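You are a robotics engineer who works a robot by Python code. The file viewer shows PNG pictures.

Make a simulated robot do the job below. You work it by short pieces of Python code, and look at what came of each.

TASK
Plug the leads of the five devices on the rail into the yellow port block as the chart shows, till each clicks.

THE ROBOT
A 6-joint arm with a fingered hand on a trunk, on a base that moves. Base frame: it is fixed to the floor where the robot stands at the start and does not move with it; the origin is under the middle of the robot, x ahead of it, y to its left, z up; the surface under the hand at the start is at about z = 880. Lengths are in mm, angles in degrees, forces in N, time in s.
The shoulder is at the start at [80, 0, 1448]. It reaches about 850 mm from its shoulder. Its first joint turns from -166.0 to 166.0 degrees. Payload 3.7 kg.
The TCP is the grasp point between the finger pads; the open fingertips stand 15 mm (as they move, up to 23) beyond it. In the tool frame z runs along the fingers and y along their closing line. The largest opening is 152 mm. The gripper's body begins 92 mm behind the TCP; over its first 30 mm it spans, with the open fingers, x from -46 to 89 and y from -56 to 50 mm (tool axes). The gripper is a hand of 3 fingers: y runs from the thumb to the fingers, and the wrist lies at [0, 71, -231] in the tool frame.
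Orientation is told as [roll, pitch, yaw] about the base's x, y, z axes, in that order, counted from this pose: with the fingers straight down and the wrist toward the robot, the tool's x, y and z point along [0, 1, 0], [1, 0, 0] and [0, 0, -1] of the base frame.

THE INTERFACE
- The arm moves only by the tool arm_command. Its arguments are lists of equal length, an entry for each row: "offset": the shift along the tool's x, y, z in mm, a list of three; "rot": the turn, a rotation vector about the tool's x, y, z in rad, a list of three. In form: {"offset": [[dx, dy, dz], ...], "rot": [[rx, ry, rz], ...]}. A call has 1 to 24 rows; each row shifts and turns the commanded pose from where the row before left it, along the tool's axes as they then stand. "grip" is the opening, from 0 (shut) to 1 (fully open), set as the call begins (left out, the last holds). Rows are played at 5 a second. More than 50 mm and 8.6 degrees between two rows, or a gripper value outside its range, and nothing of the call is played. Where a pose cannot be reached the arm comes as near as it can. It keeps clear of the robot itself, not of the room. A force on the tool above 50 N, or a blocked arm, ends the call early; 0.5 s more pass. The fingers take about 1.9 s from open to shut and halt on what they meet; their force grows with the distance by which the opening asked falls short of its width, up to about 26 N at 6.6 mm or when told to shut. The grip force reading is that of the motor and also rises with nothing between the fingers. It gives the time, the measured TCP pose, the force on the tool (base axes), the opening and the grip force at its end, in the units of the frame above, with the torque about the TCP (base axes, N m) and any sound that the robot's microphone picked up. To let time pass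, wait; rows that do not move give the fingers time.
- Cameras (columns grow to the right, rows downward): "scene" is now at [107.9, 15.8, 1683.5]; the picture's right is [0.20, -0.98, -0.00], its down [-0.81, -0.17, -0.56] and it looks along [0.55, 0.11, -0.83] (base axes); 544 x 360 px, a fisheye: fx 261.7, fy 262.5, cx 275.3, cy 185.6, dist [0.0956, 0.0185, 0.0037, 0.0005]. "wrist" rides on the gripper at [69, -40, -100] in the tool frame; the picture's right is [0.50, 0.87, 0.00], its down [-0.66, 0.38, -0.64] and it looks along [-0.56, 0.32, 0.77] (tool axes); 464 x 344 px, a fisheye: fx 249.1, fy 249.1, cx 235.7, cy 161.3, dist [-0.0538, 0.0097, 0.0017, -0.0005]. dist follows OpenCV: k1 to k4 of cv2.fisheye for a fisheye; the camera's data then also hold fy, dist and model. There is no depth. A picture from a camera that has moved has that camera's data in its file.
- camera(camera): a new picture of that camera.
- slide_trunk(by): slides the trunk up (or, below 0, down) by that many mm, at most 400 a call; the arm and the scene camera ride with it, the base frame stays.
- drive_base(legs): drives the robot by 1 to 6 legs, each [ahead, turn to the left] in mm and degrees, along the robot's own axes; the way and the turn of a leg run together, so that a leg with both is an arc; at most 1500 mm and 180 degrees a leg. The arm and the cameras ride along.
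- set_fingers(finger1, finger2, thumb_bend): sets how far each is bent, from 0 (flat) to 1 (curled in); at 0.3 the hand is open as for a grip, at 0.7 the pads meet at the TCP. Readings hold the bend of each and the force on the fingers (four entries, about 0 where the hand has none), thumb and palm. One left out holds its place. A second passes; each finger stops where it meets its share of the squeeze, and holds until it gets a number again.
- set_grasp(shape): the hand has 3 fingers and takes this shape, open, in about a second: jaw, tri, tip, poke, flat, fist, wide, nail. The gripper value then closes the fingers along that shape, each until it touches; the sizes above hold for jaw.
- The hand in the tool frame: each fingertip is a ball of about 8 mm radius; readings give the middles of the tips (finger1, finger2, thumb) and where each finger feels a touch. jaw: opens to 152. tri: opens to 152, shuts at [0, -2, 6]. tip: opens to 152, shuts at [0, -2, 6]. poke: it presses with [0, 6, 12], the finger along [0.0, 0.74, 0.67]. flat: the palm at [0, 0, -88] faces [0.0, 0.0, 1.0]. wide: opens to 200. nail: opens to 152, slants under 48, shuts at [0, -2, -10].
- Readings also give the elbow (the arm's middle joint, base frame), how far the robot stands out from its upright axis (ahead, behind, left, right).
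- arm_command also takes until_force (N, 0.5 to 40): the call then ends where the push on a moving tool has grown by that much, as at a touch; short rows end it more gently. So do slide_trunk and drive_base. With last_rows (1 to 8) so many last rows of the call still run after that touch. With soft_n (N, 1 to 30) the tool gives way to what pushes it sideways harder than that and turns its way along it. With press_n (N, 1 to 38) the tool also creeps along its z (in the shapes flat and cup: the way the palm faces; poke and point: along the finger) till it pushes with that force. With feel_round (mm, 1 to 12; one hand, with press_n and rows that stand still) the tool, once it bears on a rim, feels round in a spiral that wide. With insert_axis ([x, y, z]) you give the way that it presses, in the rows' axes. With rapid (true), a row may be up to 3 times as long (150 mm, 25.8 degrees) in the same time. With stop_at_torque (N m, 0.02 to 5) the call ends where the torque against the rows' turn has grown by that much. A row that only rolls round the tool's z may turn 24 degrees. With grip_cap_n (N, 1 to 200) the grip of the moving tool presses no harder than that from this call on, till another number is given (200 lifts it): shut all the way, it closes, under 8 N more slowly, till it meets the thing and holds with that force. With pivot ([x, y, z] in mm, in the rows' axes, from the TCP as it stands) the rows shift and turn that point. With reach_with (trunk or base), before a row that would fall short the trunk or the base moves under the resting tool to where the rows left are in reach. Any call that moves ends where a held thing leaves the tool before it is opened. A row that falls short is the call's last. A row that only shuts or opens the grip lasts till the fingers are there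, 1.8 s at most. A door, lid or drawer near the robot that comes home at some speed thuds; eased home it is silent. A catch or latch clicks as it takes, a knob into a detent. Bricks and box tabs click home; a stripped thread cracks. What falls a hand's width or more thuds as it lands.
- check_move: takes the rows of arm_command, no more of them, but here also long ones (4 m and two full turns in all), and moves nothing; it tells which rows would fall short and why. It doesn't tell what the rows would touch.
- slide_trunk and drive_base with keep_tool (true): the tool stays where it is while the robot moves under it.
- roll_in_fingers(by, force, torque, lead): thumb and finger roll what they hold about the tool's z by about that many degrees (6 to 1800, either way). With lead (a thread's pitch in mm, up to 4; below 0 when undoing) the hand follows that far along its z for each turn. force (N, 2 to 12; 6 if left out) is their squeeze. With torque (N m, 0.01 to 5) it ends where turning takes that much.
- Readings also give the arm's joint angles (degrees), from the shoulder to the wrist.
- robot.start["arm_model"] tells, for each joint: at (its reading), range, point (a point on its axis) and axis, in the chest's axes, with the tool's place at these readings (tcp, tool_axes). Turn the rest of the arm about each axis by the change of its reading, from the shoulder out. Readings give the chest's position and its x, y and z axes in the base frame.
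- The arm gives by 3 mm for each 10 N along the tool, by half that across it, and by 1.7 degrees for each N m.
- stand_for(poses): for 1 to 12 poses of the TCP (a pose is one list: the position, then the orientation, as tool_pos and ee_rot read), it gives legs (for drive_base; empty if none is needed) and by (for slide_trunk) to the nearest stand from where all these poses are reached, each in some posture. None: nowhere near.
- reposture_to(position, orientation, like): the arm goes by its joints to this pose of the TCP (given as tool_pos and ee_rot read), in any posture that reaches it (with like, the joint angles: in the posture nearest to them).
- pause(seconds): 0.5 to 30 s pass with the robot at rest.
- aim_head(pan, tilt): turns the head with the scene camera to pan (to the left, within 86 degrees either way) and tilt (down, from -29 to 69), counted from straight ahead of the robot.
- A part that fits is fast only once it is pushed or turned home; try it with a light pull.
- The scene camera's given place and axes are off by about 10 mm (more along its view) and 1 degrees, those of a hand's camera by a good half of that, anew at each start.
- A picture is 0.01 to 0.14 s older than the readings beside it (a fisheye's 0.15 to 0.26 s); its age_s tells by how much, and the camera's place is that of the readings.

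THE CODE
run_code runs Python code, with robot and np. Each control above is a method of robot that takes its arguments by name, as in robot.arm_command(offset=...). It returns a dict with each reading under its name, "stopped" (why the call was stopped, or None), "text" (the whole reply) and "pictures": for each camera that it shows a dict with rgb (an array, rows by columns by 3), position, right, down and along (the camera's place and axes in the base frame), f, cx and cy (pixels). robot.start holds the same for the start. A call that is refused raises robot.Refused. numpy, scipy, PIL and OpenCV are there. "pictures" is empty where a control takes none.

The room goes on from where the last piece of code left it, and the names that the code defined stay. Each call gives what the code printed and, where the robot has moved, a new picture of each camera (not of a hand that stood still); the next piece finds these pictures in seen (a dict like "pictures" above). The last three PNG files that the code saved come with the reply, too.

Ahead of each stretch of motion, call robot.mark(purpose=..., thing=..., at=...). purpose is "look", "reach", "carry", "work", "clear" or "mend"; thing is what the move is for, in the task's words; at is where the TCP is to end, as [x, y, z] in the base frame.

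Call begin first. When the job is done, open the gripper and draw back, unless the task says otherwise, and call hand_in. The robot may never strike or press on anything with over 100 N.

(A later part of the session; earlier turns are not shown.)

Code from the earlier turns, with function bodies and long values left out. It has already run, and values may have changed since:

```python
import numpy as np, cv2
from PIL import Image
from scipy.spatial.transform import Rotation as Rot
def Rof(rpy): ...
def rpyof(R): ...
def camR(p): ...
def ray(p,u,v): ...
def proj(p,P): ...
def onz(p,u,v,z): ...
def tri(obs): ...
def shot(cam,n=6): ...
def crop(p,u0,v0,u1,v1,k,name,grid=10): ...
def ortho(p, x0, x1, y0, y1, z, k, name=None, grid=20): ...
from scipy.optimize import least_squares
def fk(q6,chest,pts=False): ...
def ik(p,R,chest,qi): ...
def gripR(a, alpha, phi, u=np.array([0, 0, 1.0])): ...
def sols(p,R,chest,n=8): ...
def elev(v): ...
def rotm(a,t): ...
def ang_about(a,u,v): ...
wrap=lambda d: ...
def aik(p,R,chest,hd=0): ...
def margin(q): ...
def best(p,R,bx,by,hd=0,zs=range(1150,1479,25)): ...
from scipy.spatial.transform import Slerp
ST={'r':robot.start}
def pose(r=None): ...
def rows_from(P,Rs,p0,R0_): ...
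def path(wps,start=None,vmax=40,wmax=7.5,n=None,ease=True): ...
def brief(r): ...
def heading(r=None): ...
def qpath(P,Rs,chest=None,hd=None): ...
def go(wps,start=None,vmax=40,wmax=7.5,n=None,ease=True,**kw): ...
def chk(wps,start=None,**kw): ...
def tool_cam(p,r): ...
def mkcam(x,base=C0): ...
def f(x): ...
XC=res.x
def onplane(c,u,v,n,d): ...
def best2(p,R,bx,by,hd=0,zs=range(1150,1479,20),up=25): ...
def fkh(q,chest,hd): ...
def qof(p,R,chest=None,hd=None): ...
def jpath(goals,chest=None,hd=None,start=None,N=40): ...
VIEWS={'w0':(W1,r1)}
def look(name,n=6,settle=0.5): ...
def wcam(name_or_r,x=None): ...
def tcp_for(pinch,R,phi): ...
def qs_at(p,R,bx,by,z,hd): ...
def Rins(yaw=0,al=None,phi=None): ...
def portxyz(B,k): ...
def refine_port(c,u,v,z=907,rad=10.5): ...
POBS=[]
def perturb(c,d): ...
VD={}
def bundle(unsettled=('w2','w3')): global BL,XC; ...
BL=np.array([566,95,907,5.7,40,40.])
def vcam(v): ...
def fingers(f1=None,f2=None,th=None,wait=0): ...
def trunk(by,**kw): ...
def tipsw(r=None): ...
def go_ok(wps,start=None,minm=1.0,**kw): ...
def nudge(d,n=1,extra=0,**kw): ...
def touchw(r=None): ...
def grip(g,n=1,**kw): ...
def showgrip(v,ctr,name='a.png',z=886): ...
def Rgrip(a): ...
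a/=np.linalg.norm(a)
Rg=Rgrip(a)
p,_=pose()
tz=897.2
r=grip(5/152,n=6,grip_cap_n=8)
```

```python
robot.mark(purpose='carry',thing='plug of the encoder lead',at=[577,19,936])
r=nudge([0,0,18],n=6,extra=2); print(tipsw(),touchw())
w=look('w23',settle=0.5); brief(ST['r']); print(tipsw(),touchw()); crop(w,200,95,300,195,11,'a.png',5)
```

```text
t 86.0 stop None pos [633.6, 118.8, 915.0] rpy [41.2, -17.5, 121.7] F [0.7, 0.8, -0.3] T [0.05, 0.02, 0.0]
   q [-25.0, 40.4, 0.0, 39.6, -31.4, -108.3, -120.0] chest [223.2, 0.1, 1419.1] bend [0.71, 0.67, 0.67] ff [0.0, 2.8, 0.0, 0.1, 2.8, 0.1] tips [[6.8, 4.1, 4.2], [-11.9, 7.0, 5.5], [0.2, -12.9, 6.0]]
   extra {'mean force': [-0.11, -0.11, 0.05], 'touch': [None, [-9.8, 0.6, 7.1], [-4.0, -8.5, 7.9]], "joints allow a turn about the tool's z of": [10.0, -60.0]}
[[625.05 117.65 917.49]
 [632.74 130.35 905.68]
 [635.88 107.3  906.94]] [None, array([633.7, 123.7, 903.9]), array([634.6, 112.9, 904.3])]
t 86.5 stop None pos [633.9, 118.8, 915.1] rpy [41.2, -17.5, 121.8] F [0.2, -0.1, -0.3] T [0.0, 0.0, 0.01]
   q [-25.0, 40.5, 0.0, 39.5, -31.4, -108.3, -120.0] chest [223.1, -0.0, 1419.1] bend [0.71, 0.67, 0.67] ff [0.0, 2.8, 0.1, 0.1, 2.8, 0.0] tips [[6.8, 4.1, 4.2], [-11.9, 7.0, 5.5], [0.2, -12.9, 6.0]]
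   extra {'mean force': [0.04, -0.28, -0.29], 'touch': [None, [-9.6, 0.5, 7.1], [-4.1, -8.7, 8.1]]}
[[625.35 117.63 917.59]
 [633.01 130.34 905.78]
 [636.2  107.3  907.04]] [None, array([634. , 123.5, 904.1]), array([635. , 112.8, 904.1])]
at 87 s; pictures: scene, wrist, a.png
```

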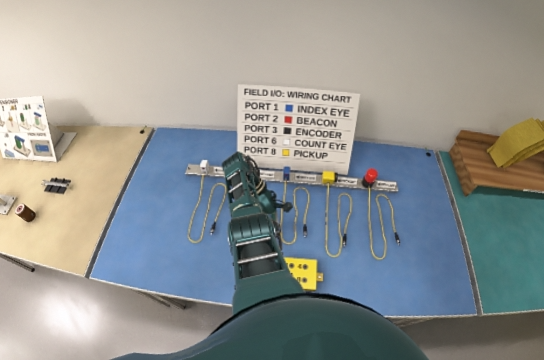

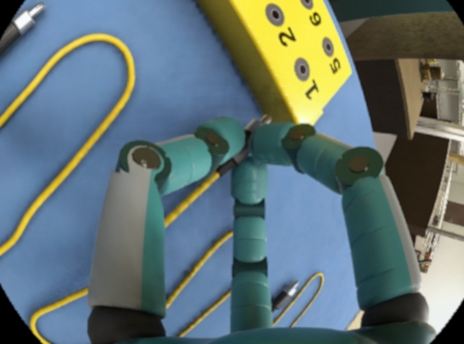

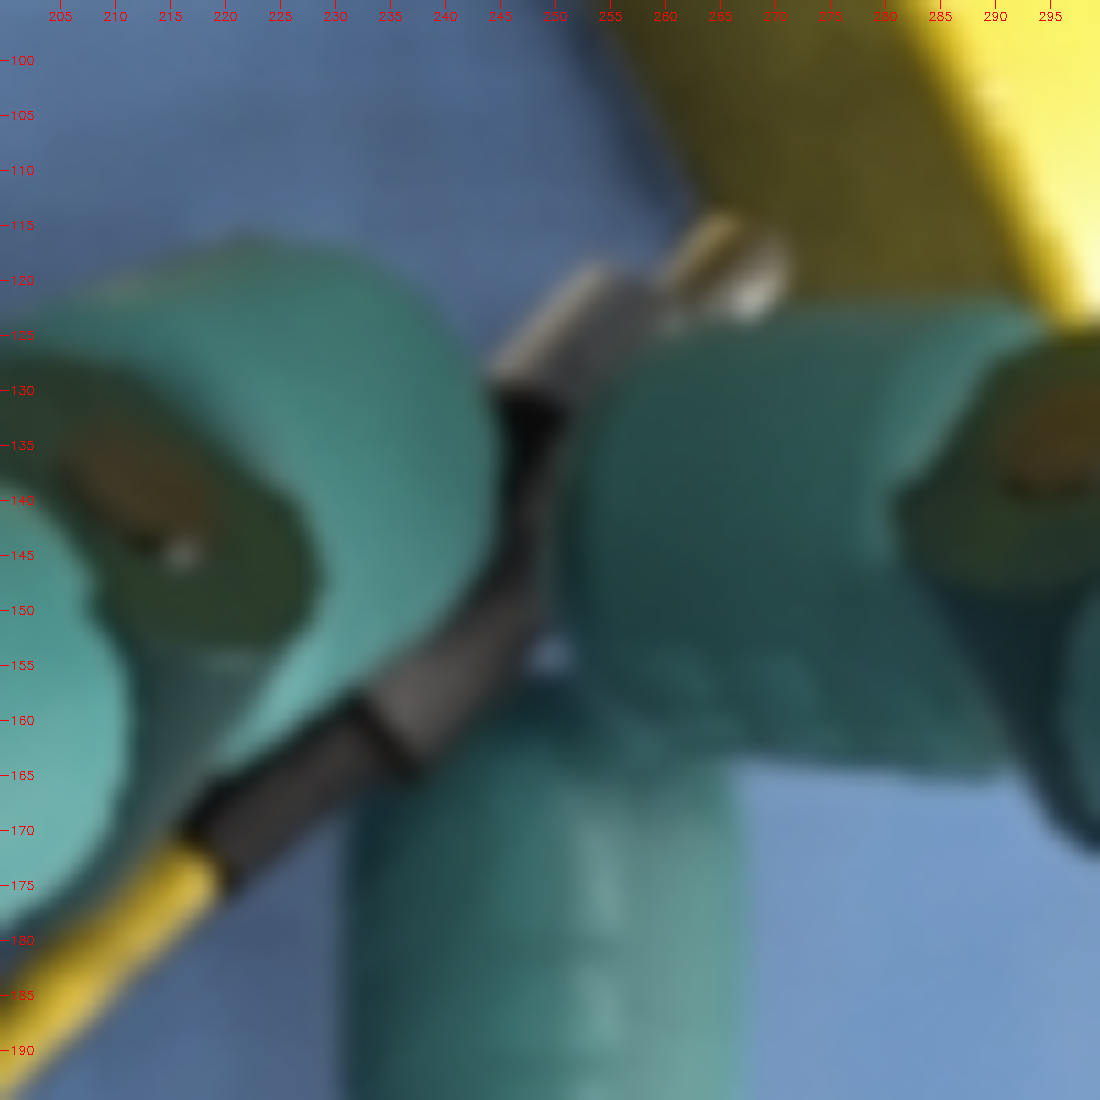

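```python
PROF=[(-9,1.2),(-8,2.4),(-6.5,2.75),(0,2.75),(0,6),(9.5,6),(9.5,5.75),(27.5,5.75),(27.5,3.8),(37.5,2.7)]
def draw_plug(im,c,P0,a,u0,v0,k,col=(255,0,0)):
    a=a/np.linalg.norm(a); v=P0-c['position']; n=np.cross(a,v);n/=np.linalg.norm(n); m=np.cross(n,a)
    px=lambda P:tuple(np.round((proj(c,P)-[u0,v0]+.5)*k).astype(int).tolist())
    for sg in (1,-1):
        pts=[px(P0-a*s+sg*n*r) for s,r in PROF]
        for i in range(len(pts)-1): cv2.line(im,pts[i],pts[i+1],col,1)
    for s,r in [(0,6),(9.5,5.75),(27.5,5.75),(37.5,2.7),(-6.5,2.75)]:
        pts=[px(P0-a*s+r*(np.cos(t)*n+np.sin(t)*m)) for t in np.linspace(0,2*np.pi,25)]
        for i in range(24): cv2.line(im,pts[i],pts[i+1],col,1)
def fit_inhand(v,tail,nose,a0,sa=4,show=True):
    w,r=VIEWS[v]; c=mkcam(XC); T=[np.array(t) for t in r['touch'][1:]]; mid=(T[0]+T[1])/2
    ctr=(np.array(r['fingertips'][1])+r['fingertips'][2])/2
    b1=np.cross(a0,[0,0,1]);b1/=np.linalg.norm(b1);b2=np.cross(a0,b1)
    def un(x):
        a=a0+b1*np.radians(x[3])+b2*np.radians(x[4]); return x[:3],a/np.linalg.norm(a)
    tgt=mid+(mid-ctr)*.7
    def f(x):
        P0,a=un(x); d=tgt-P0; d=d-a*(d@a)
        return np.r_[(proj(c,P0-37.5*a)-tail)/.7,(proj(c,P0+6.3*a)-nose)/.6,d/.9,x[3:]/sa]
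    s=least_squares(f,np.r_[mid+22*a0,0,0]); P0,a=un(s.x)
    print('nut front',P0,'axis',a,'dev',s.x[3:],'res',s.fun,'pinch at',(P0-mid)@a,'tip',P0+9*a)
    if show:
        im=crop(w,200,95,300,195,11,None,5); draw_plug(im,c,P0,a,200,95,11); Image.fromarray(im).save('a.png')
    return P0,a
a0=Rg.T@a; print(a0)
P0h,ah=fit_inhand('w23',(217.3,173.3),(266.3,118.7),a0)
# model check on the table picture
w,r=VIEWS['w22a']; c=wcam('w22a'); im=crop(w,200,95,300,195,11,None,5)
Image.fromarray(im).save('b.png')
```

```text
[0.62 0.36 0.69]
nut front [ 6.12  3.41 23.21] axis [0.64 0.36 0.68] dev [0.53 0.98] res [-0.1  -0.2  -0.15 -0.02  0.02 -0.72  0.36  0.13  0.24] pinch at 21.605007835351497 tip [11.86  6.63 29.35]
at 87 s; pictures: a.png, b.png
```

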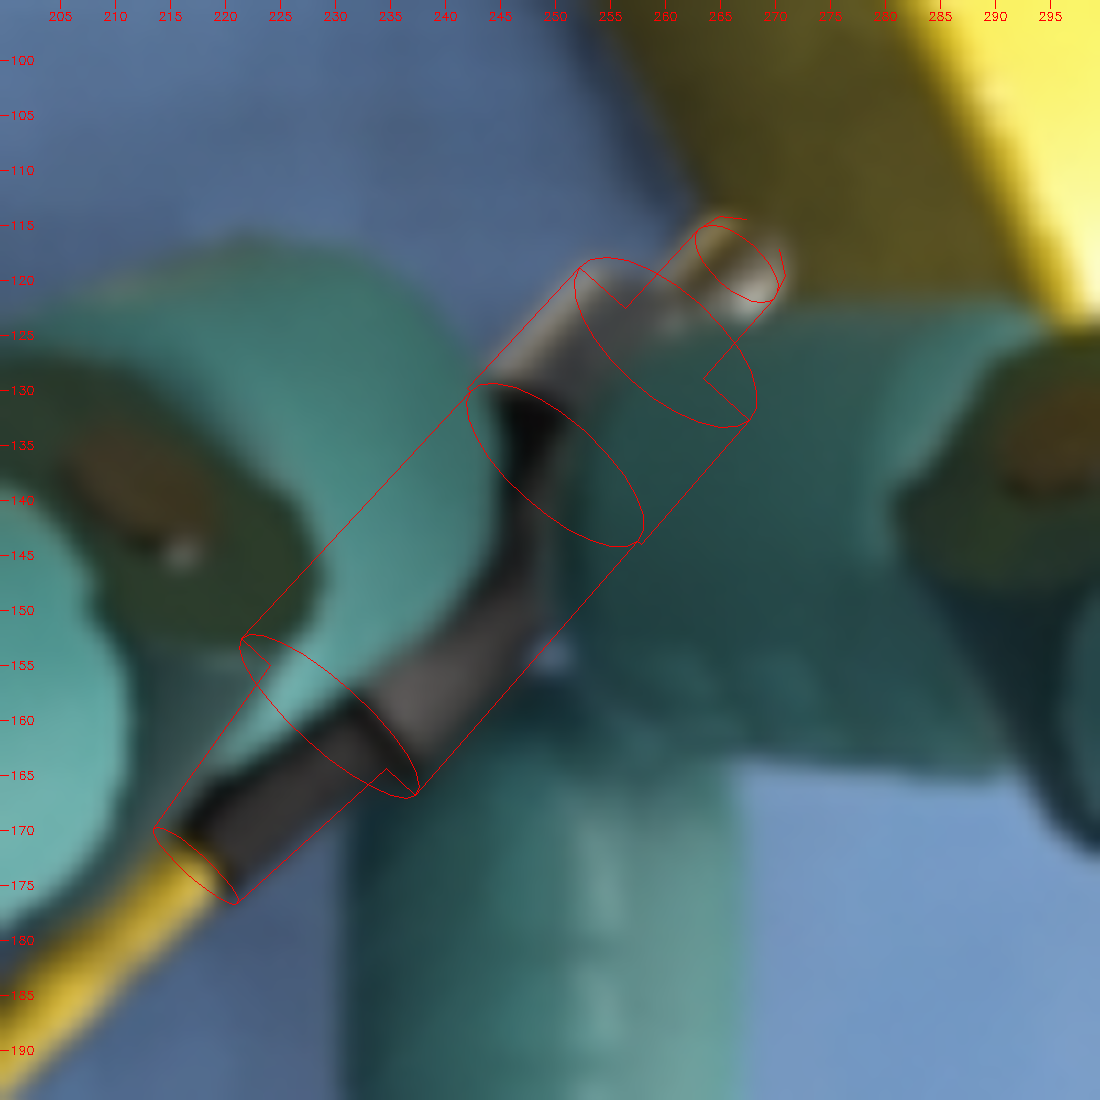

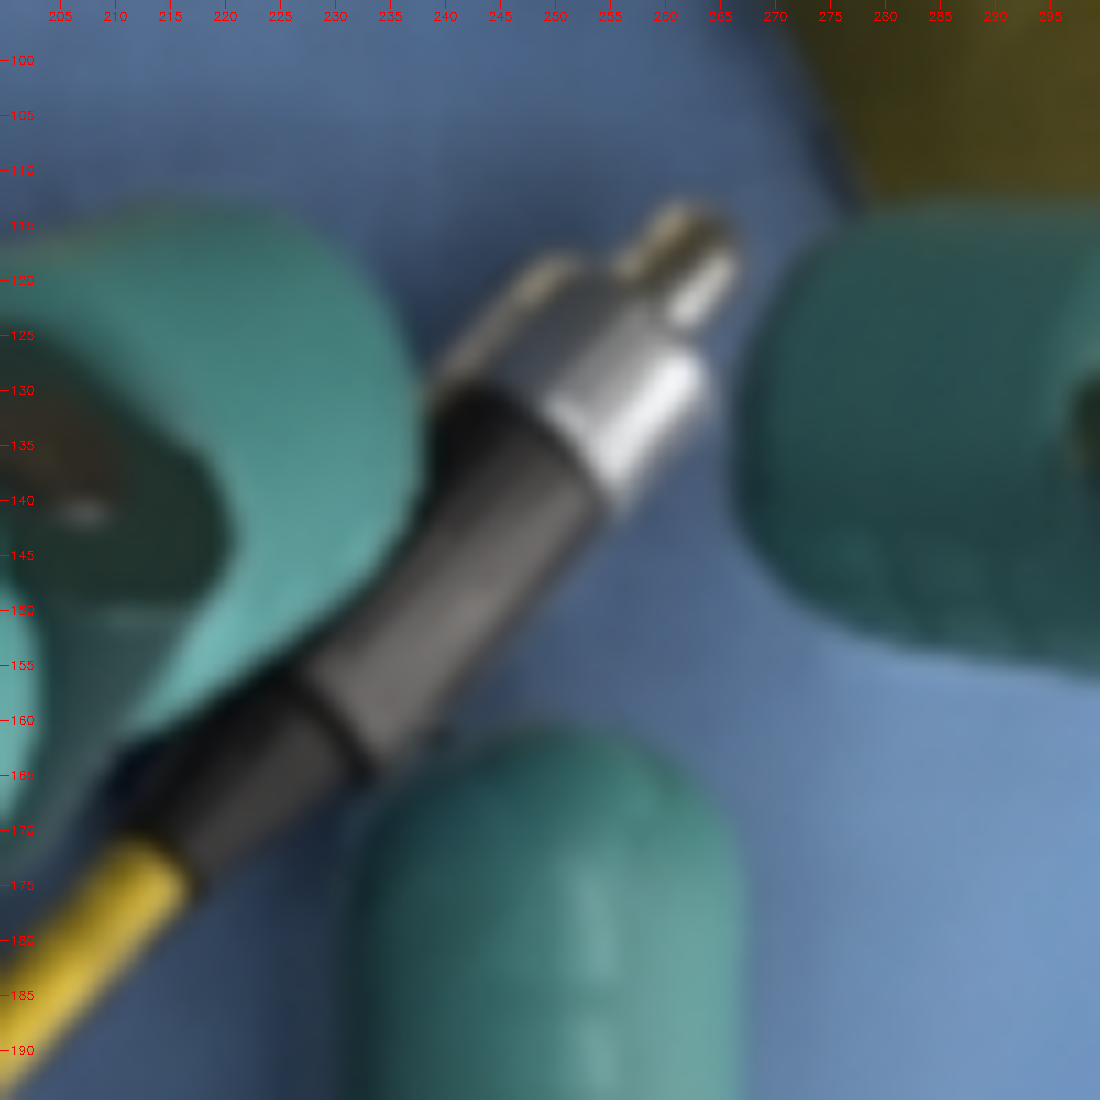

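```python
def Rvert(ah,yaw):
    zt=np.array([0,0,1.]); h=zt-ah*(ah@zt); h/=np.linalg.norm(h)
    A=np.array([ah,h,np.cross(ah,h)]).T
    y=np.radians(yaw); hw=np.array([np.cos(y),np.sin(y),0]); d=np.array([0,0,-1.])
    return np.array([d,hw,np.cross(d,hw)]).T@A.T
Ri=Rvert(ah,6.3); P3=portxyz(BL,3); print(P3,rpyof(Ri))
tip_h=P0h+9*ah
tins=P3+[0,0,35]-Ri@tip_h; print(tins)
p,R=pose()
sl=Slerp([0,1],Rot.from_matrix([R,Ri]))
wp=[(p+[4,0,18],sl(.08).as_matrix()),([660,85,965],sl(.45).as_matrix()),(tins+[115,0,0],Ri)]
P,Rs,_,_=path(wp,wmax=5.5); qpath(P,Rs); chk(wp,wmax=5.5)
```

```text
[576.63  18.96 909.5 ] [-43.07  20.95 117.23]
[564.52  17.63 974.45]
[635. 119. 920.] [ -25.   38.   47.  -32. -111. -121.] 4
[637. 119. 930.] [ -25.   34.   58.  -34. -114. -123.] 1
[640. 118. 939.] [ -26.   31.   68.  -36. -116. -124.] -1
[644. 115. 946.] [ -26.   27.   77.  -38. -116. -124.] -1
[648. 110. 952.] [ -26.   24.   85.  -39. -115. -125.] 0
[651. 103. 957.] [ -26.   22.   91.  -40. -114. -124.] 1
[655.  96. 961.] [ -25.   19.   98.  -41. -112. -124.] 3
[658.  89. 964.] [ -25.   16.  103.  -42. -109. -122.] 6
[661.  83. 966.] [ -25.   12.  108.  -43. -106. -121.] 9
[664.  77. 967.] [ -25.    9.  112.  -43. -103. -118.] 12
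[666.  70. 969.] [ -24.    6.  115.  -44.  -98. -115.] 17
[668.  63. 970.] [ -24.    2.  118.  -45.  -94. -112.] 21
[671.  57. 971.] [ -24.   -1.  121.  -45.  -88. -108.] 26
[673.  49. 972.] [ -23.   -5.  122.  -47.  -83. -104.] 25
[675.  42. 973.] [-22.  -9. 123. -48. -76. -99.] 24
[676.  34. 974.] [-21. -12. 123. -51. -70. -93.] 24
[678.  27. 974.] [-20. -15. 123. -54. -63. -86.] 24
[679.  20. 974.] [-18. -18. 122. -57. -58. -80.] 25
[680.  18. 974.] [-18. -19. 121. -59. -55. -77.] 26
19 every row is in reach
fingertips at the last pose, as now bent (base frame): [[677.0, 18.0, 965.0], [688.0, 31.0, 975.0], [690.0, 8.0, 975.0]]
at 87 s; pictures: scene, wrist
```

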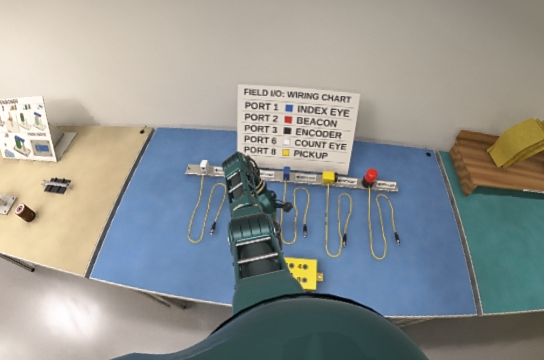

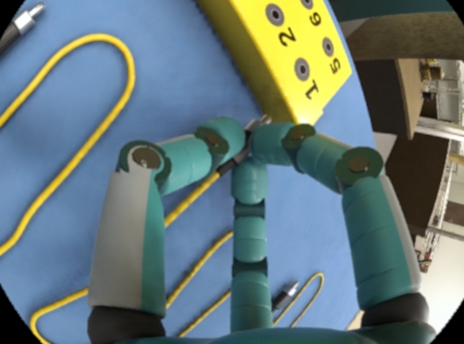

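```python
wp=[(p+[6,-3,10],sl(.10).as_matrix()),([665,80,948],sl(.45).as_matrix()),(tins+[115,0,0],Ri)]
r=go_ok(wp,wmax=5.5); print(touchw())
if not r['stopped']:
    w=look('w24',settle=0)
    crop(w,200,95,300,195,11,'a.png',5)
```

```text
t 90.8 stop None pos [680.3, 18.3, 973.5] rpy [-43.1, 21.0, 117.0] F [0.1, 0.5, -0.1] T [-0.01, -0.02, -0.01]
   q [-18.0, -18.4, 0.0, 120.7, -59.2, -55.7, -76.9] chest [223.1, -0.0, 1419.1] bend [0.71, 0.68, 0.67] ff [0.0, 2.7, 0.1, 0.0, 2.7, 0.1] tips [[6.8, 4.1, 4.2], [-11.9, 7.0, 5.5], [0.2, -12.9, 6.0]]
   extra {'touch': [None, [-9.7, 1.1, 7.2], [-3.1, -7.3, 8.9]], "joints allow a turn about the tool's z of": [280.0, -20.0]}
[None, array([690.3,  25.1, 974.4]), array([691.5,  14.6, 972. ])]
at 91 s; pictures: scene, wrist, a.png
```

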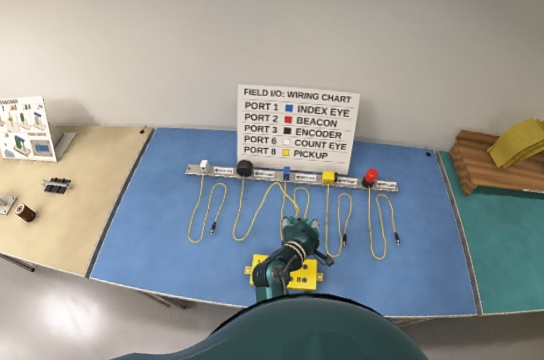

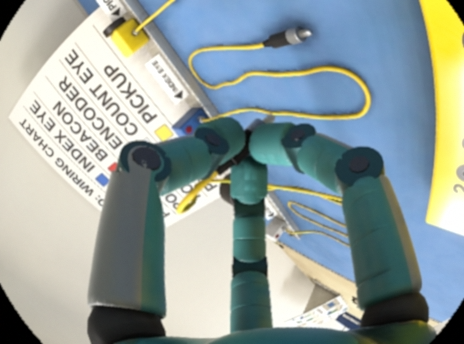

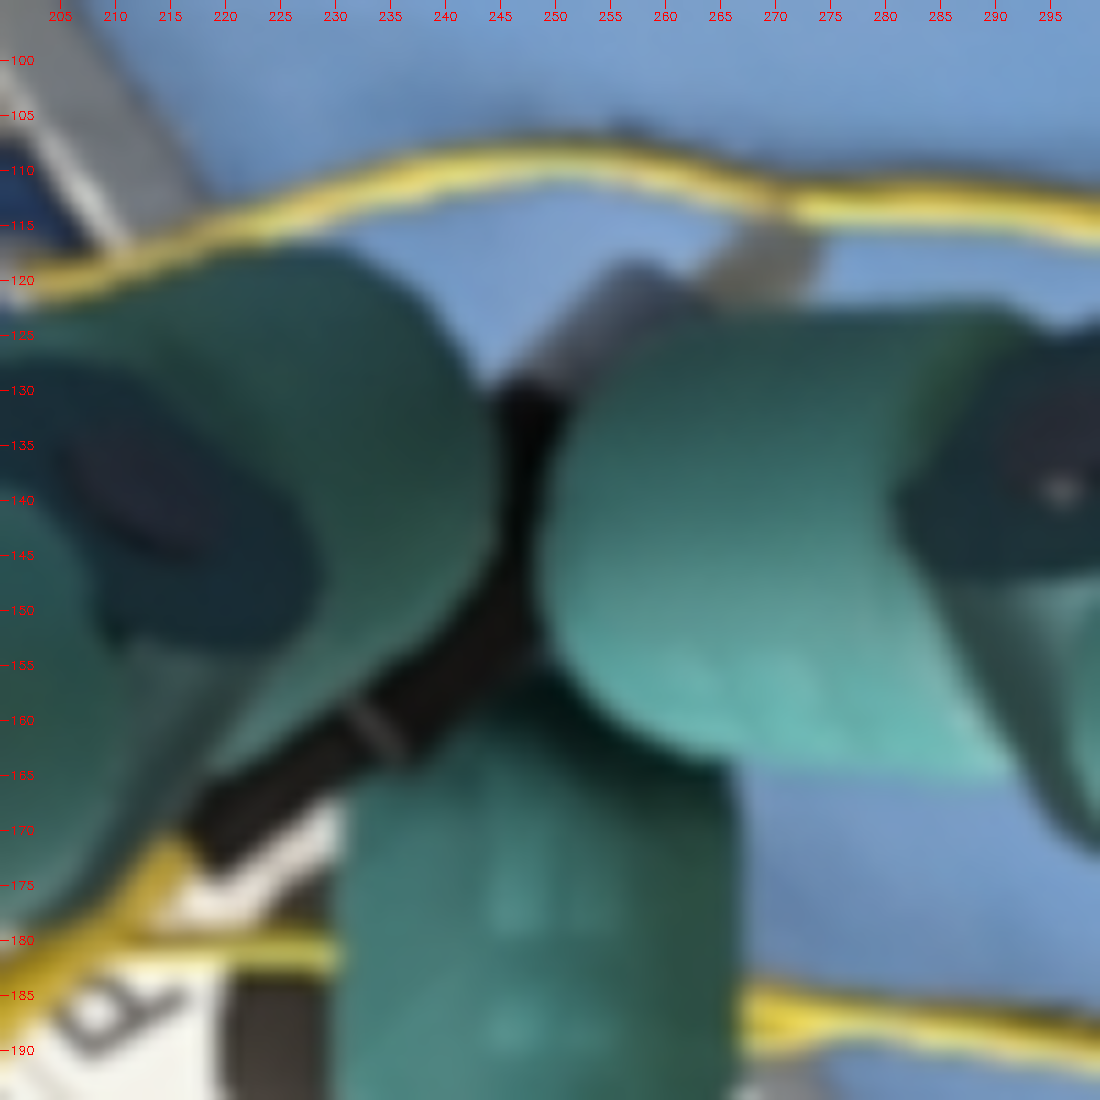

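```python
r=robot.drive_base(legs=[[-115,0]]); ST['r']=r; brief(r)
w=look('w25',settle=0.8); brief(ST['r'])
c=wcam('w25'); im=crop(w,0,0,464,344,3,None,20)
for k in range(1,9):
    u,v=proj(c,portxyz(BL,k)); cv2.circle(im,(int((u+.5)*3),int((v+.5)*3)),3,(255,0,0),-1)
Image.fromarray(im).save('a.png'); crop(w,200,95,300,195,11,'b.png',5)
```

```text
t 92.4 stop None pos [563.2, 17.8, 975.2] rpy [-43.1, 21.2, 117.0] F [0.0, -0.4, -1.2] T [0.0, 0.0, -0.03]
   q [-18.0, -18.3, 0.0, 120.7, -59.2, -55.8, -76.9] chest [103.6, 0.6, 1419.6] bend [0.71, 0.67, 0.67] ff [0.1, 2.9, 0.1, 0.0, 3.0, 0.0] tips [[6.8, 4.1, 4.2], [-11.9, 7.0, 5.5], [0.2, -12.9, 6.0]]
   extra {'touch': [None, [-10.3, 1.3, 7.1], [-3.4, -7.6, 7.3]]}
t 93.2 stop None pos [565.5, 18.3, 973.5] rpy [-43.1, 21.0, 117.1] F [0.6, -0.5, -0.5] T [0.01, 0.01, -0.01]
   q [-18.0, -18.3, 0.0, 120.8, -59.2, -55.8, -76.9] chest [106.8, 0.2, 1418.4] bend [0.71, 0.67, 0.67] ff [0.1, 3.0, 0.1, 0.1, 3.0, 0.0] tips [[6.8, 4.1, 4.2], [-11.9, 7.0, 5.5], [0.2, -12.9, 6.0]]
   extra {'mean force': [0.14, -0.24, -0.17], 'touch': [None, [-9.7, 0.7, 6.7], [-4.0, -7.8, 7.3]]}
at 93 s; pictures: scene, wrist, a.png, b.png
```

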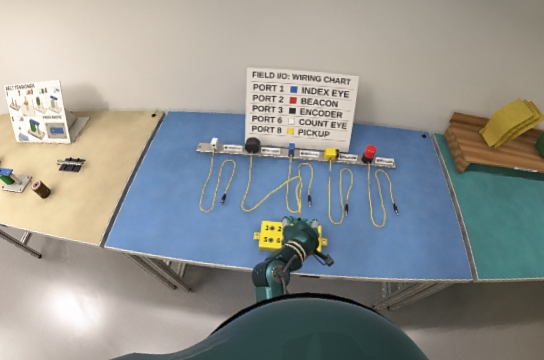

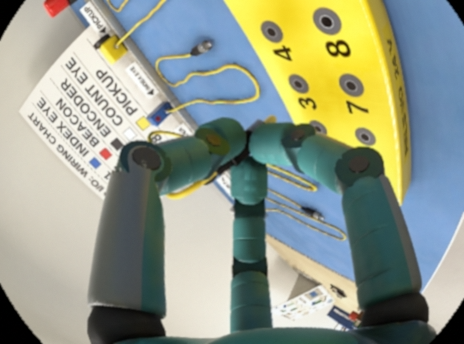

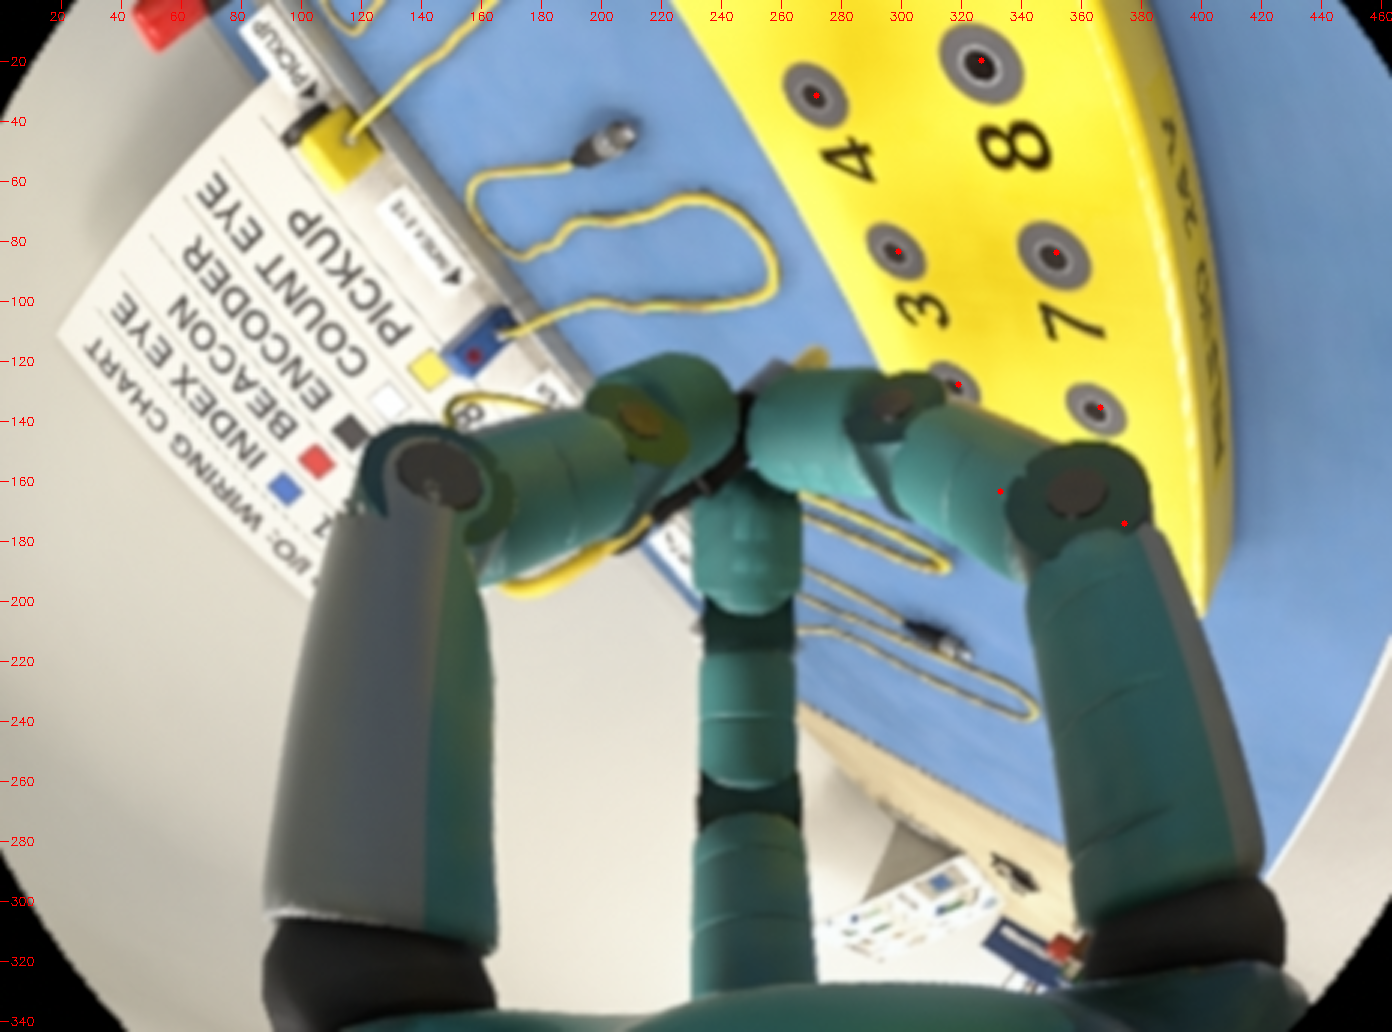

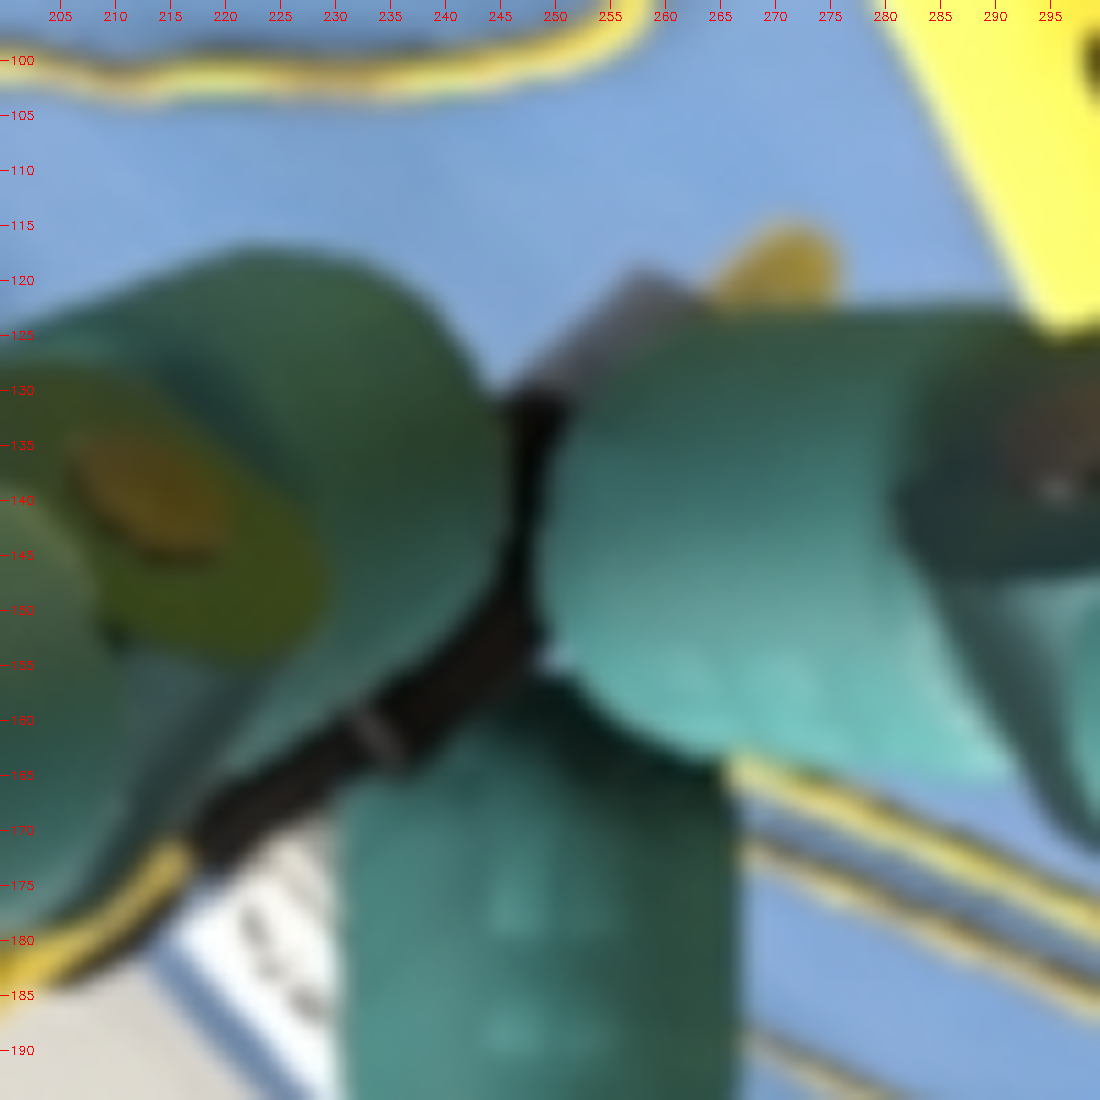

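```python
def add_ports(v,ks):
    global POBS
    POBS=[o for o in POBS if o[0]!=v]; c=wcam(v)
    for k in ks:
        uv=proj(c,portxyz(BL,k)); q,rad=refine_port(c,*uv,z=BL[2]); print(v,k,q,q-uv,round(rad,2))
        if 7<rad<8.4: POBS.append((v,k,q))
add_ports('w25',[3,4,6,7,8]); add_ports('w16',[1,2,5,6]); add_ports('n1',[1,2,5]); bundle()
P0h,ah=fit_inhand('w25',(215.2,172.0),(271,119.5),a0,sa=5)
def port_in_tool(v,k):
    c=vcam(v); ct=mkcam(XC); d=portxyz(BL,k)-c['position']; M=camR(ct)@camR(c).T
    return ct['position']+M@d, M     # port in the tool frame; M: world -> tool
def aim(v,k,P0,a):
    pt,M=port_in_tool(v,k); d=M.T@(pt-(P0+9*a)); aw=M.T@a
    print('port - tip (world)',d,'plug axis (world)',aw,'tilt',np.degrees(np.arccos(-aw[2]))); return d,aw
aim('w25',3,P0h,ah)
```

```text
w25 3 [297.92  83.67] [-0.92  0.48] 7.73
w25 4 [271.15  31.49] [-0.5   0.29] 7.81
w25 6 [365.04 137.07] [-1.32  1.79] 7.87
w25 7 [350.83  85.13] [-0.93  1.51] 7.88
w25 8 [326.5   20.98] [-0.19  1.39] 7.82
w16 1 [276.94  92.2 ] [0.19 0.07] 7.6
w16 2 [262.14  43.96] [ 0.46 -0.58] 7.62
w16 5 [305.98  79.15] [0.11 0.29] 7.22
w16 6 [294.05  36.63] [ 0.62 -0.25] 7.34
n1 1 [256.8   60.94] [ 0.59 -0.4 ] 7.59
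n1 2 [233.45  18.24] [ 0.88 -0.81] 7.66
n1 5 [283.74  40.8 ] [ 0.61 -0.12] 7.23
cost 40.3004745173926 XC [-5.62 -7.44  1.37  0.4   0.26 -0.55] +- [0.55 0.6  0.66 0.16 0.16 0.21] 
BL [568.08  98.12 910.16   6.08  39.85  40.05] +- [0.39 0.37 0.53 0.22 0.18 0.2 ]
n1 [ 0.16  0.04 -0.07  0.01 -0.01  0.02]
w1 [ 0.42  0.99  0.03  0.06 -0.04  0.14]
w16 [-0.15 -0.01 -0.1   0.02  0.01  0.04]
w2 [ 1.85  0.46  0.76  0.19 -0.17 -0.97]
w25 [-0.03 -0.08 -0.16 -0.07 -0.04  0.08]
w3 [-0.24 -0.91 -0.85 -0.1   0.07 -0.16]
w4 [-0.8  -0.83  0.33 -0.08  0.11  0.11]
port res [-0.3 -0.2 -0.3  0.2  0.1 -0.1  0.1 -0.1  0.2 -0.   0.3  0.   0.6  0.3  0.1  0.1 -0.3 -0.2 -0.6 -0.1  0.1  0.  -0.2 -0.   0.1  0.1  0.  -0.2 -0.
 -0.2  0.1  0.3 -0.1  0.1  0.  -0.3  0.1  0.1 -0.1 -0.1 -0.  -0.1 -0.   0.2  0.2 -0.2 -0.1  0.   0.   0.  -0.1  0.1  0.1 -0.1]
tip res [-1.4  3.7  0.  -1.3 -0.   4.4 -2.6  1.8  0.2 -3.3  0.5  5.3]
nut front [ 8.09  4.58 20.57] axis [0.7  0.41 0.58] dev [0.01 8.3 ] res [ 0.44 -0.17 -0.35  0.28 -0.29  0.36  0.1   0.    1.66] pinch at 21.72808343814873 tip [14.41  8.23 25.83]
port - tip (world) [  3.59  -0.33 -33.4 ] plug axis (world) [-0.13 -0.01 -0.99] tilt 7.156818606329376
at 93 s; pictures: a.png
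```

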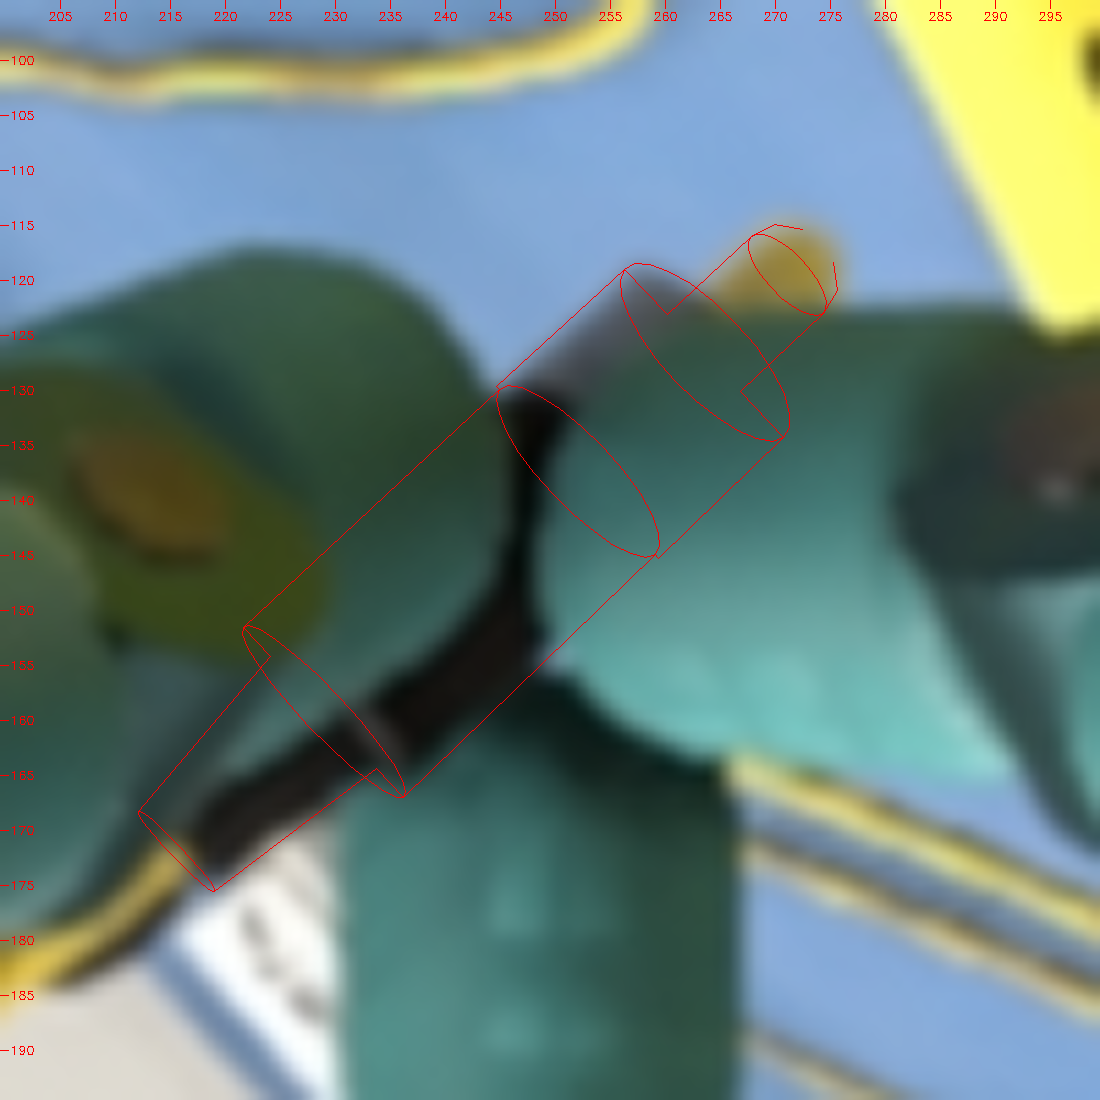

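```python
r=nudge([3.6,-.3,-29],n=6,extra=1)
def see(v,k,ks,settle=.5):
    w=look(v,settle=settle); brief(ST['r']); add_ports(v,ks); 
    vs=[o for o in POBS if o[0]==v]; c0=wcam(v)
    def f(d):
        c=perturb(c0,d); return np.r_[np.concatenate([(proj(c,portxyz(BL,kk))-uv)/.25 for _,kk,uv in vs]),d[:3]/.8,d[3:]/.12]
    VD[v]=least_squares(f,np.zeros(6)).x; print('VD',VD[v])
    im=crop(w,215,85,315,185,11,None,5); c=vcam(v); P=portxyz(BL,k)
    for rad in (3,8):
        pts=(proj(c,P+rad*np.stack([np.cos(np.linspace(0,6.283,40)),np.sin(np.linspace(0,6.283,40)),np.zeros(40)],-1))-[215,85]+.5)*11
        cv2.polylines(im,[pts.round().astype(np.int32)],False,(0,255,0),1)
    Image.fromarray(im).save('b.png'); return w
w=see('w26',3,[4,7,8])
```

```text
t 94.7 stop None pos [566.6, 16.5, 945.7] rpy [-43.1, 21.0, 117.1] F [0.6, -0.1, -0.4] T [0.01, 0.06, 0.0]
   q [-17.6, -18.0, 0.0, 114.3, -62.9, -52.4, -70.5] chest [106.3, 0.2, 1418.4] bend [0.71, 0.67, 0.67] ff [0.1, 3.0, 0.1, 0.0, 3.1, 0.1] tips [[6.8, 4.1, 4.2], [-11.9, 7.0, 5.5], [0.2, -12.9, 6.0]]
   extra {'touch': [None, [-9.3, 0.6, 7.8], [-3.9, -8.0, 7.1]], "joints allow a turn about the tool's z of": [300.0, -40.0]}
t 95.2 stop None pos [566.8, 16.7, 945.8] rpy [-43.1, 21.0, 117.1] F [-0.4, 0.7, -0.3] T [0.0, 0.03, 0.01]
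   q [-17.6, -18.0, 0.0, 114.3, -62.9, -52.4, -70.5] chest [106.3, 0.2, 1418.4] bend [0.71, 0.67, 0.67] ff [0.0, 3.0, 0.0, 0.1, 3.0, 0.0] tips [[6.8, 4.1, 4.2], [-11.9, 7.0, 5.5], [0.2, -12.9, 6.0]]
   extra {'mean force': [0.64, -0.02, -0.59], 'touch': [None, [-9.9, 1.2, 7.0], [-3.6, -8.2, 7.1]]}
w26 4 [246.16  55.13] [ 0.85 -0.61] 7.91
w26 7 [336.1  118.95] [2.33 1.26] 7.97
w26 8 [306.66  45.76] [ 2.52 -0.58] 8.07
VD [ 2.    0.73 -0.96 -0.06 -0.06  0.05]
at 95 s; pictures: scene, wrist, b.png
```

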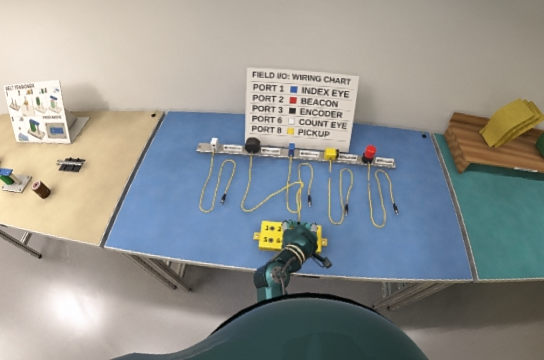

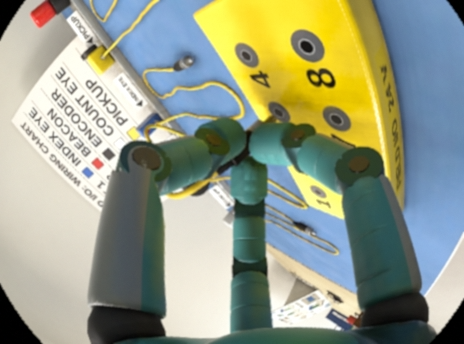

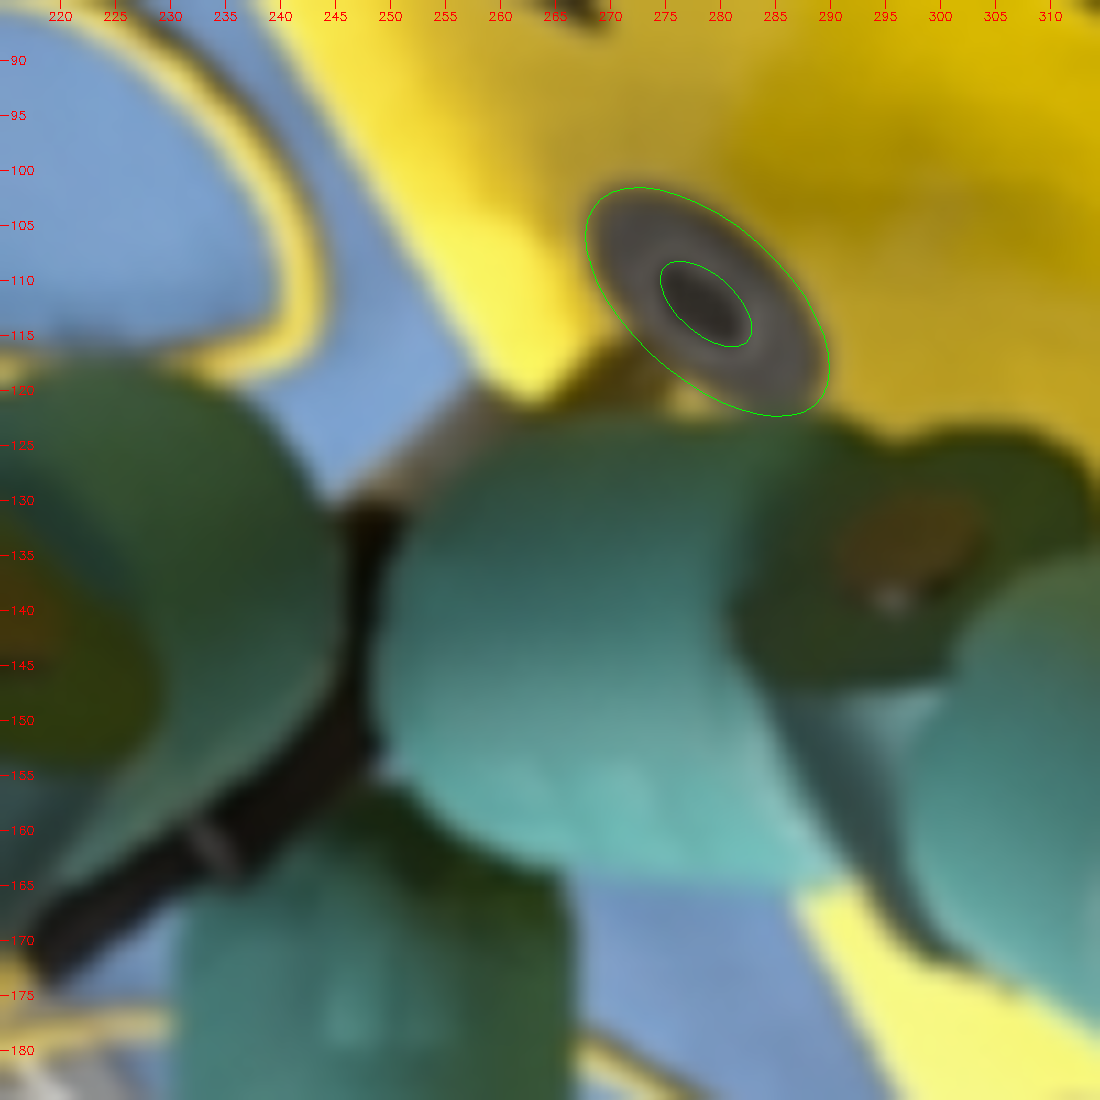

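```python
d,aw=aim('w26',3,P0h,ah)
```

```text
port - tip (world) [ 0.18  0.51 -4.94] plug axis (world) [-0.12 -0.01 -0.99] tilt 7.133030291751932
at 95 s; pictures: none, as the robot has not moved
```

```python
robot.mark(purpose='work',thing='plug of the encoder lead, port 3',at=[565,17,931])
r=nudge([-.1,.5,-8.5],n=8,extra=2,until_force=3)
w=see('w27',3,[4,7,8],settle=0); print(touchw()); d,aw=aim('w27',3,P0h,ah)
```

```text
t 97.0 stop stopped in row 7: the held thing left the tool; the commanded pose is now the measured one pos [567.3, 16.5, 940.3] rpy [-43.1, 21.0, 117.0] F [0.3, -0.6, -0.5] T [0.0, 0.03, 0.01]
   q [-17.5, -17.9, 0.0, 113.1, -63.6, -51.9, -69.3] chest [106.3, 0.2, 1418.4] bend [0.71, 0.7, 0.68] ff [0.1, 0.1, 0.0, 0.1, 0.0, 0.0] tips [[6.8, 4.1, 4.2], [-8.2, 3.7, 4.3], [-0.5, -9.0, 5.0]]
   extra {"joints allow a turn about the tool's z of": [300.0, -50.0], 'stopped in row 7': 'the held thing left the tool; the commanded pose is now the measured one'}
t 97.0 stop stopped in row 7: the held thing left the tool; the commanded pose is now the measured one pos [567.3, 16.5, 940.3] rpy [-43.1, 21.0, 117.0] F [0.3, -0.6, -0.5] T [0.0, 0.03, 0.01]
   q [-17.5, -17.9, 0.0, 113.1, -63.6, -51.9, -69.3] chest [106.3, 0.2, 1418.4] bend [0.71, 0.7, 0.68] ff [0.1, 0.1, 0.0, 0.1, 0.0, 0.0] tips [[6.8, 4.1, 4.2], [-8.2, 3.7, 4.3], [-0.5, -9.0, 5.0]]
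   extra {"joints allow a turn about the tool's z of": [300.0, -50.0], 'stopped in row 7': 'the held thing left the tool; the commanded pose is now the measured one'}
w27 4 [240.33  61.1 ] [ 0.77 -0.24] 7.89
w27 7 [331.93 128.9 ] [2.07 3.72] 8.28
w27 8 [301.2   52.69] [2.42 0.19] 8.07
VD [ 2.55  0.99 -2.02 -0.24 -0.21  0.12]
[]
port - tip (world) [-0.96  0.57  1.63] plug axis (world) [-0.12 -0.01 -0.99] tilt 6.993082237048093
at 97 s; pictures: scene, wrist, b.png
```

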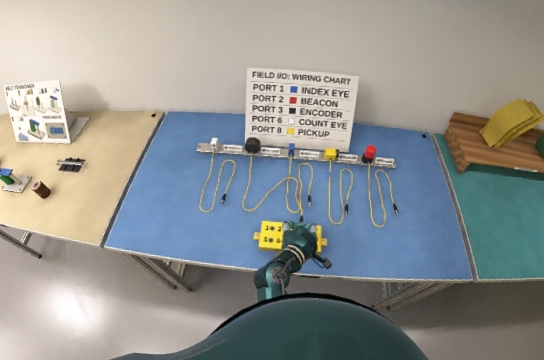

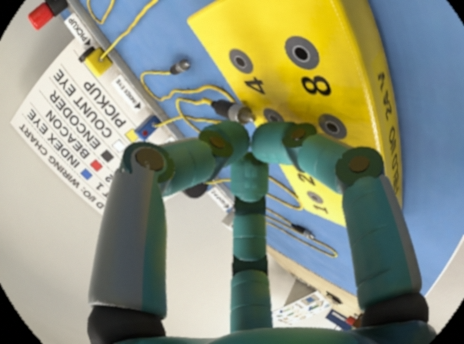

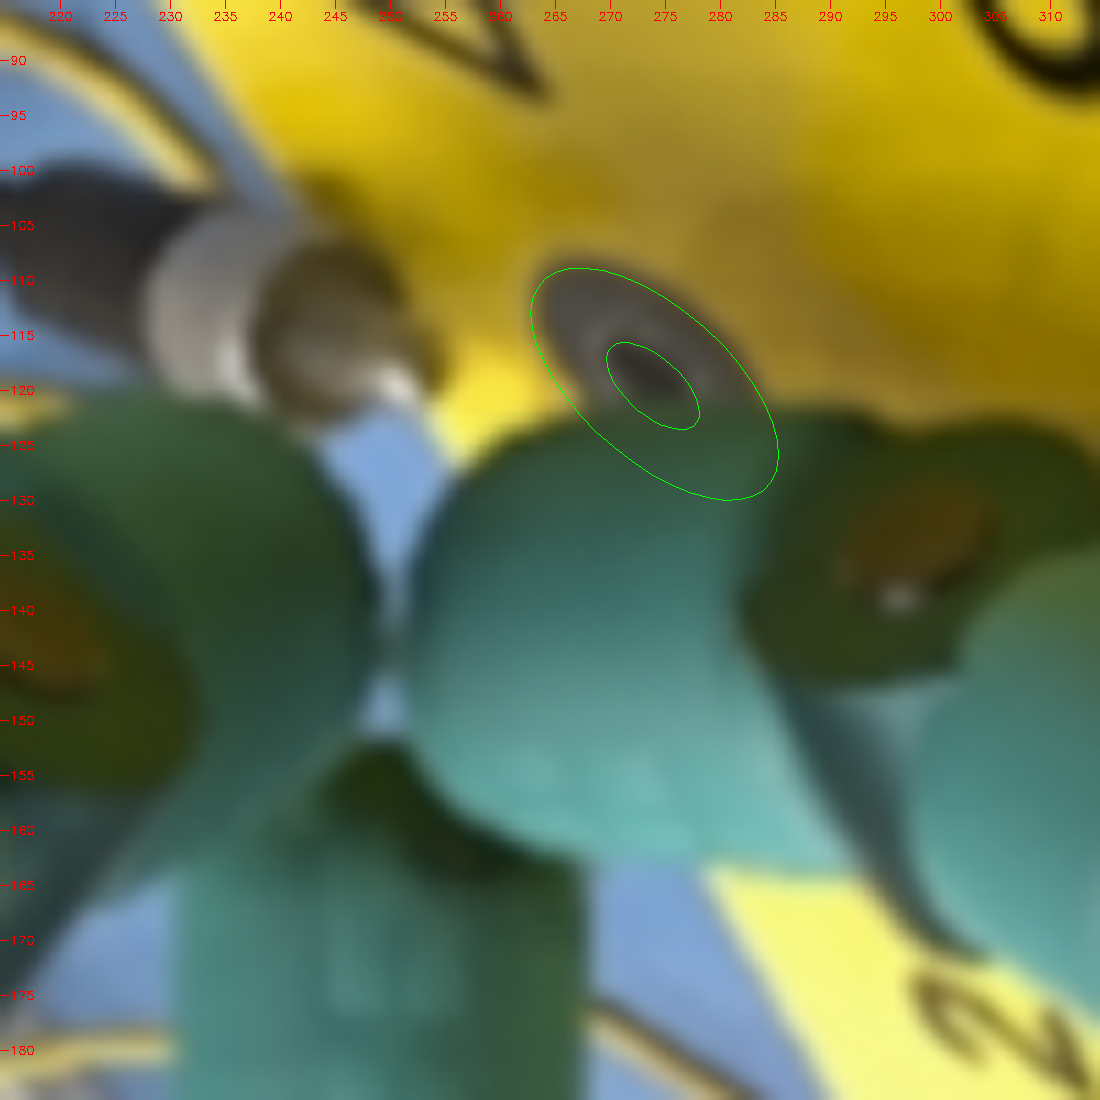

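```python
w=look('w28',settle=1.0); brief(ST['r'])
crop(w,150,50,330,180,7,'a.png',10)
S=shot('scene'); crop(S,230,165,350,265,9,'b.png')
```

```text
t 98.0 stop None pos [567.4, 16.5, 940.3] rpy [-43.1, 21.0, 117.0] F [-0.9, -0.6, -1.2] T [-0.03, -0.02, -0.01]
   q [-17.5, -17.9, 0.0, 113.2, -63.6, -51.9, -69.3] chest [106.3, 0.2, 1418.4] bend [0.69, 0.69, 0.69] ff [0.0, 0.0, 0.1, 0.1, 0.1, 0.0] tips [[8.6, 5.2, 5.7], [-8.7, 5.2, 5.9], [-0.3, -9.8, 4.9]]
   extra {'mean force': [-0.31, 0.17, 0.02]}
at 98 s; pictures: scene, wrist, a.png, b.png
```

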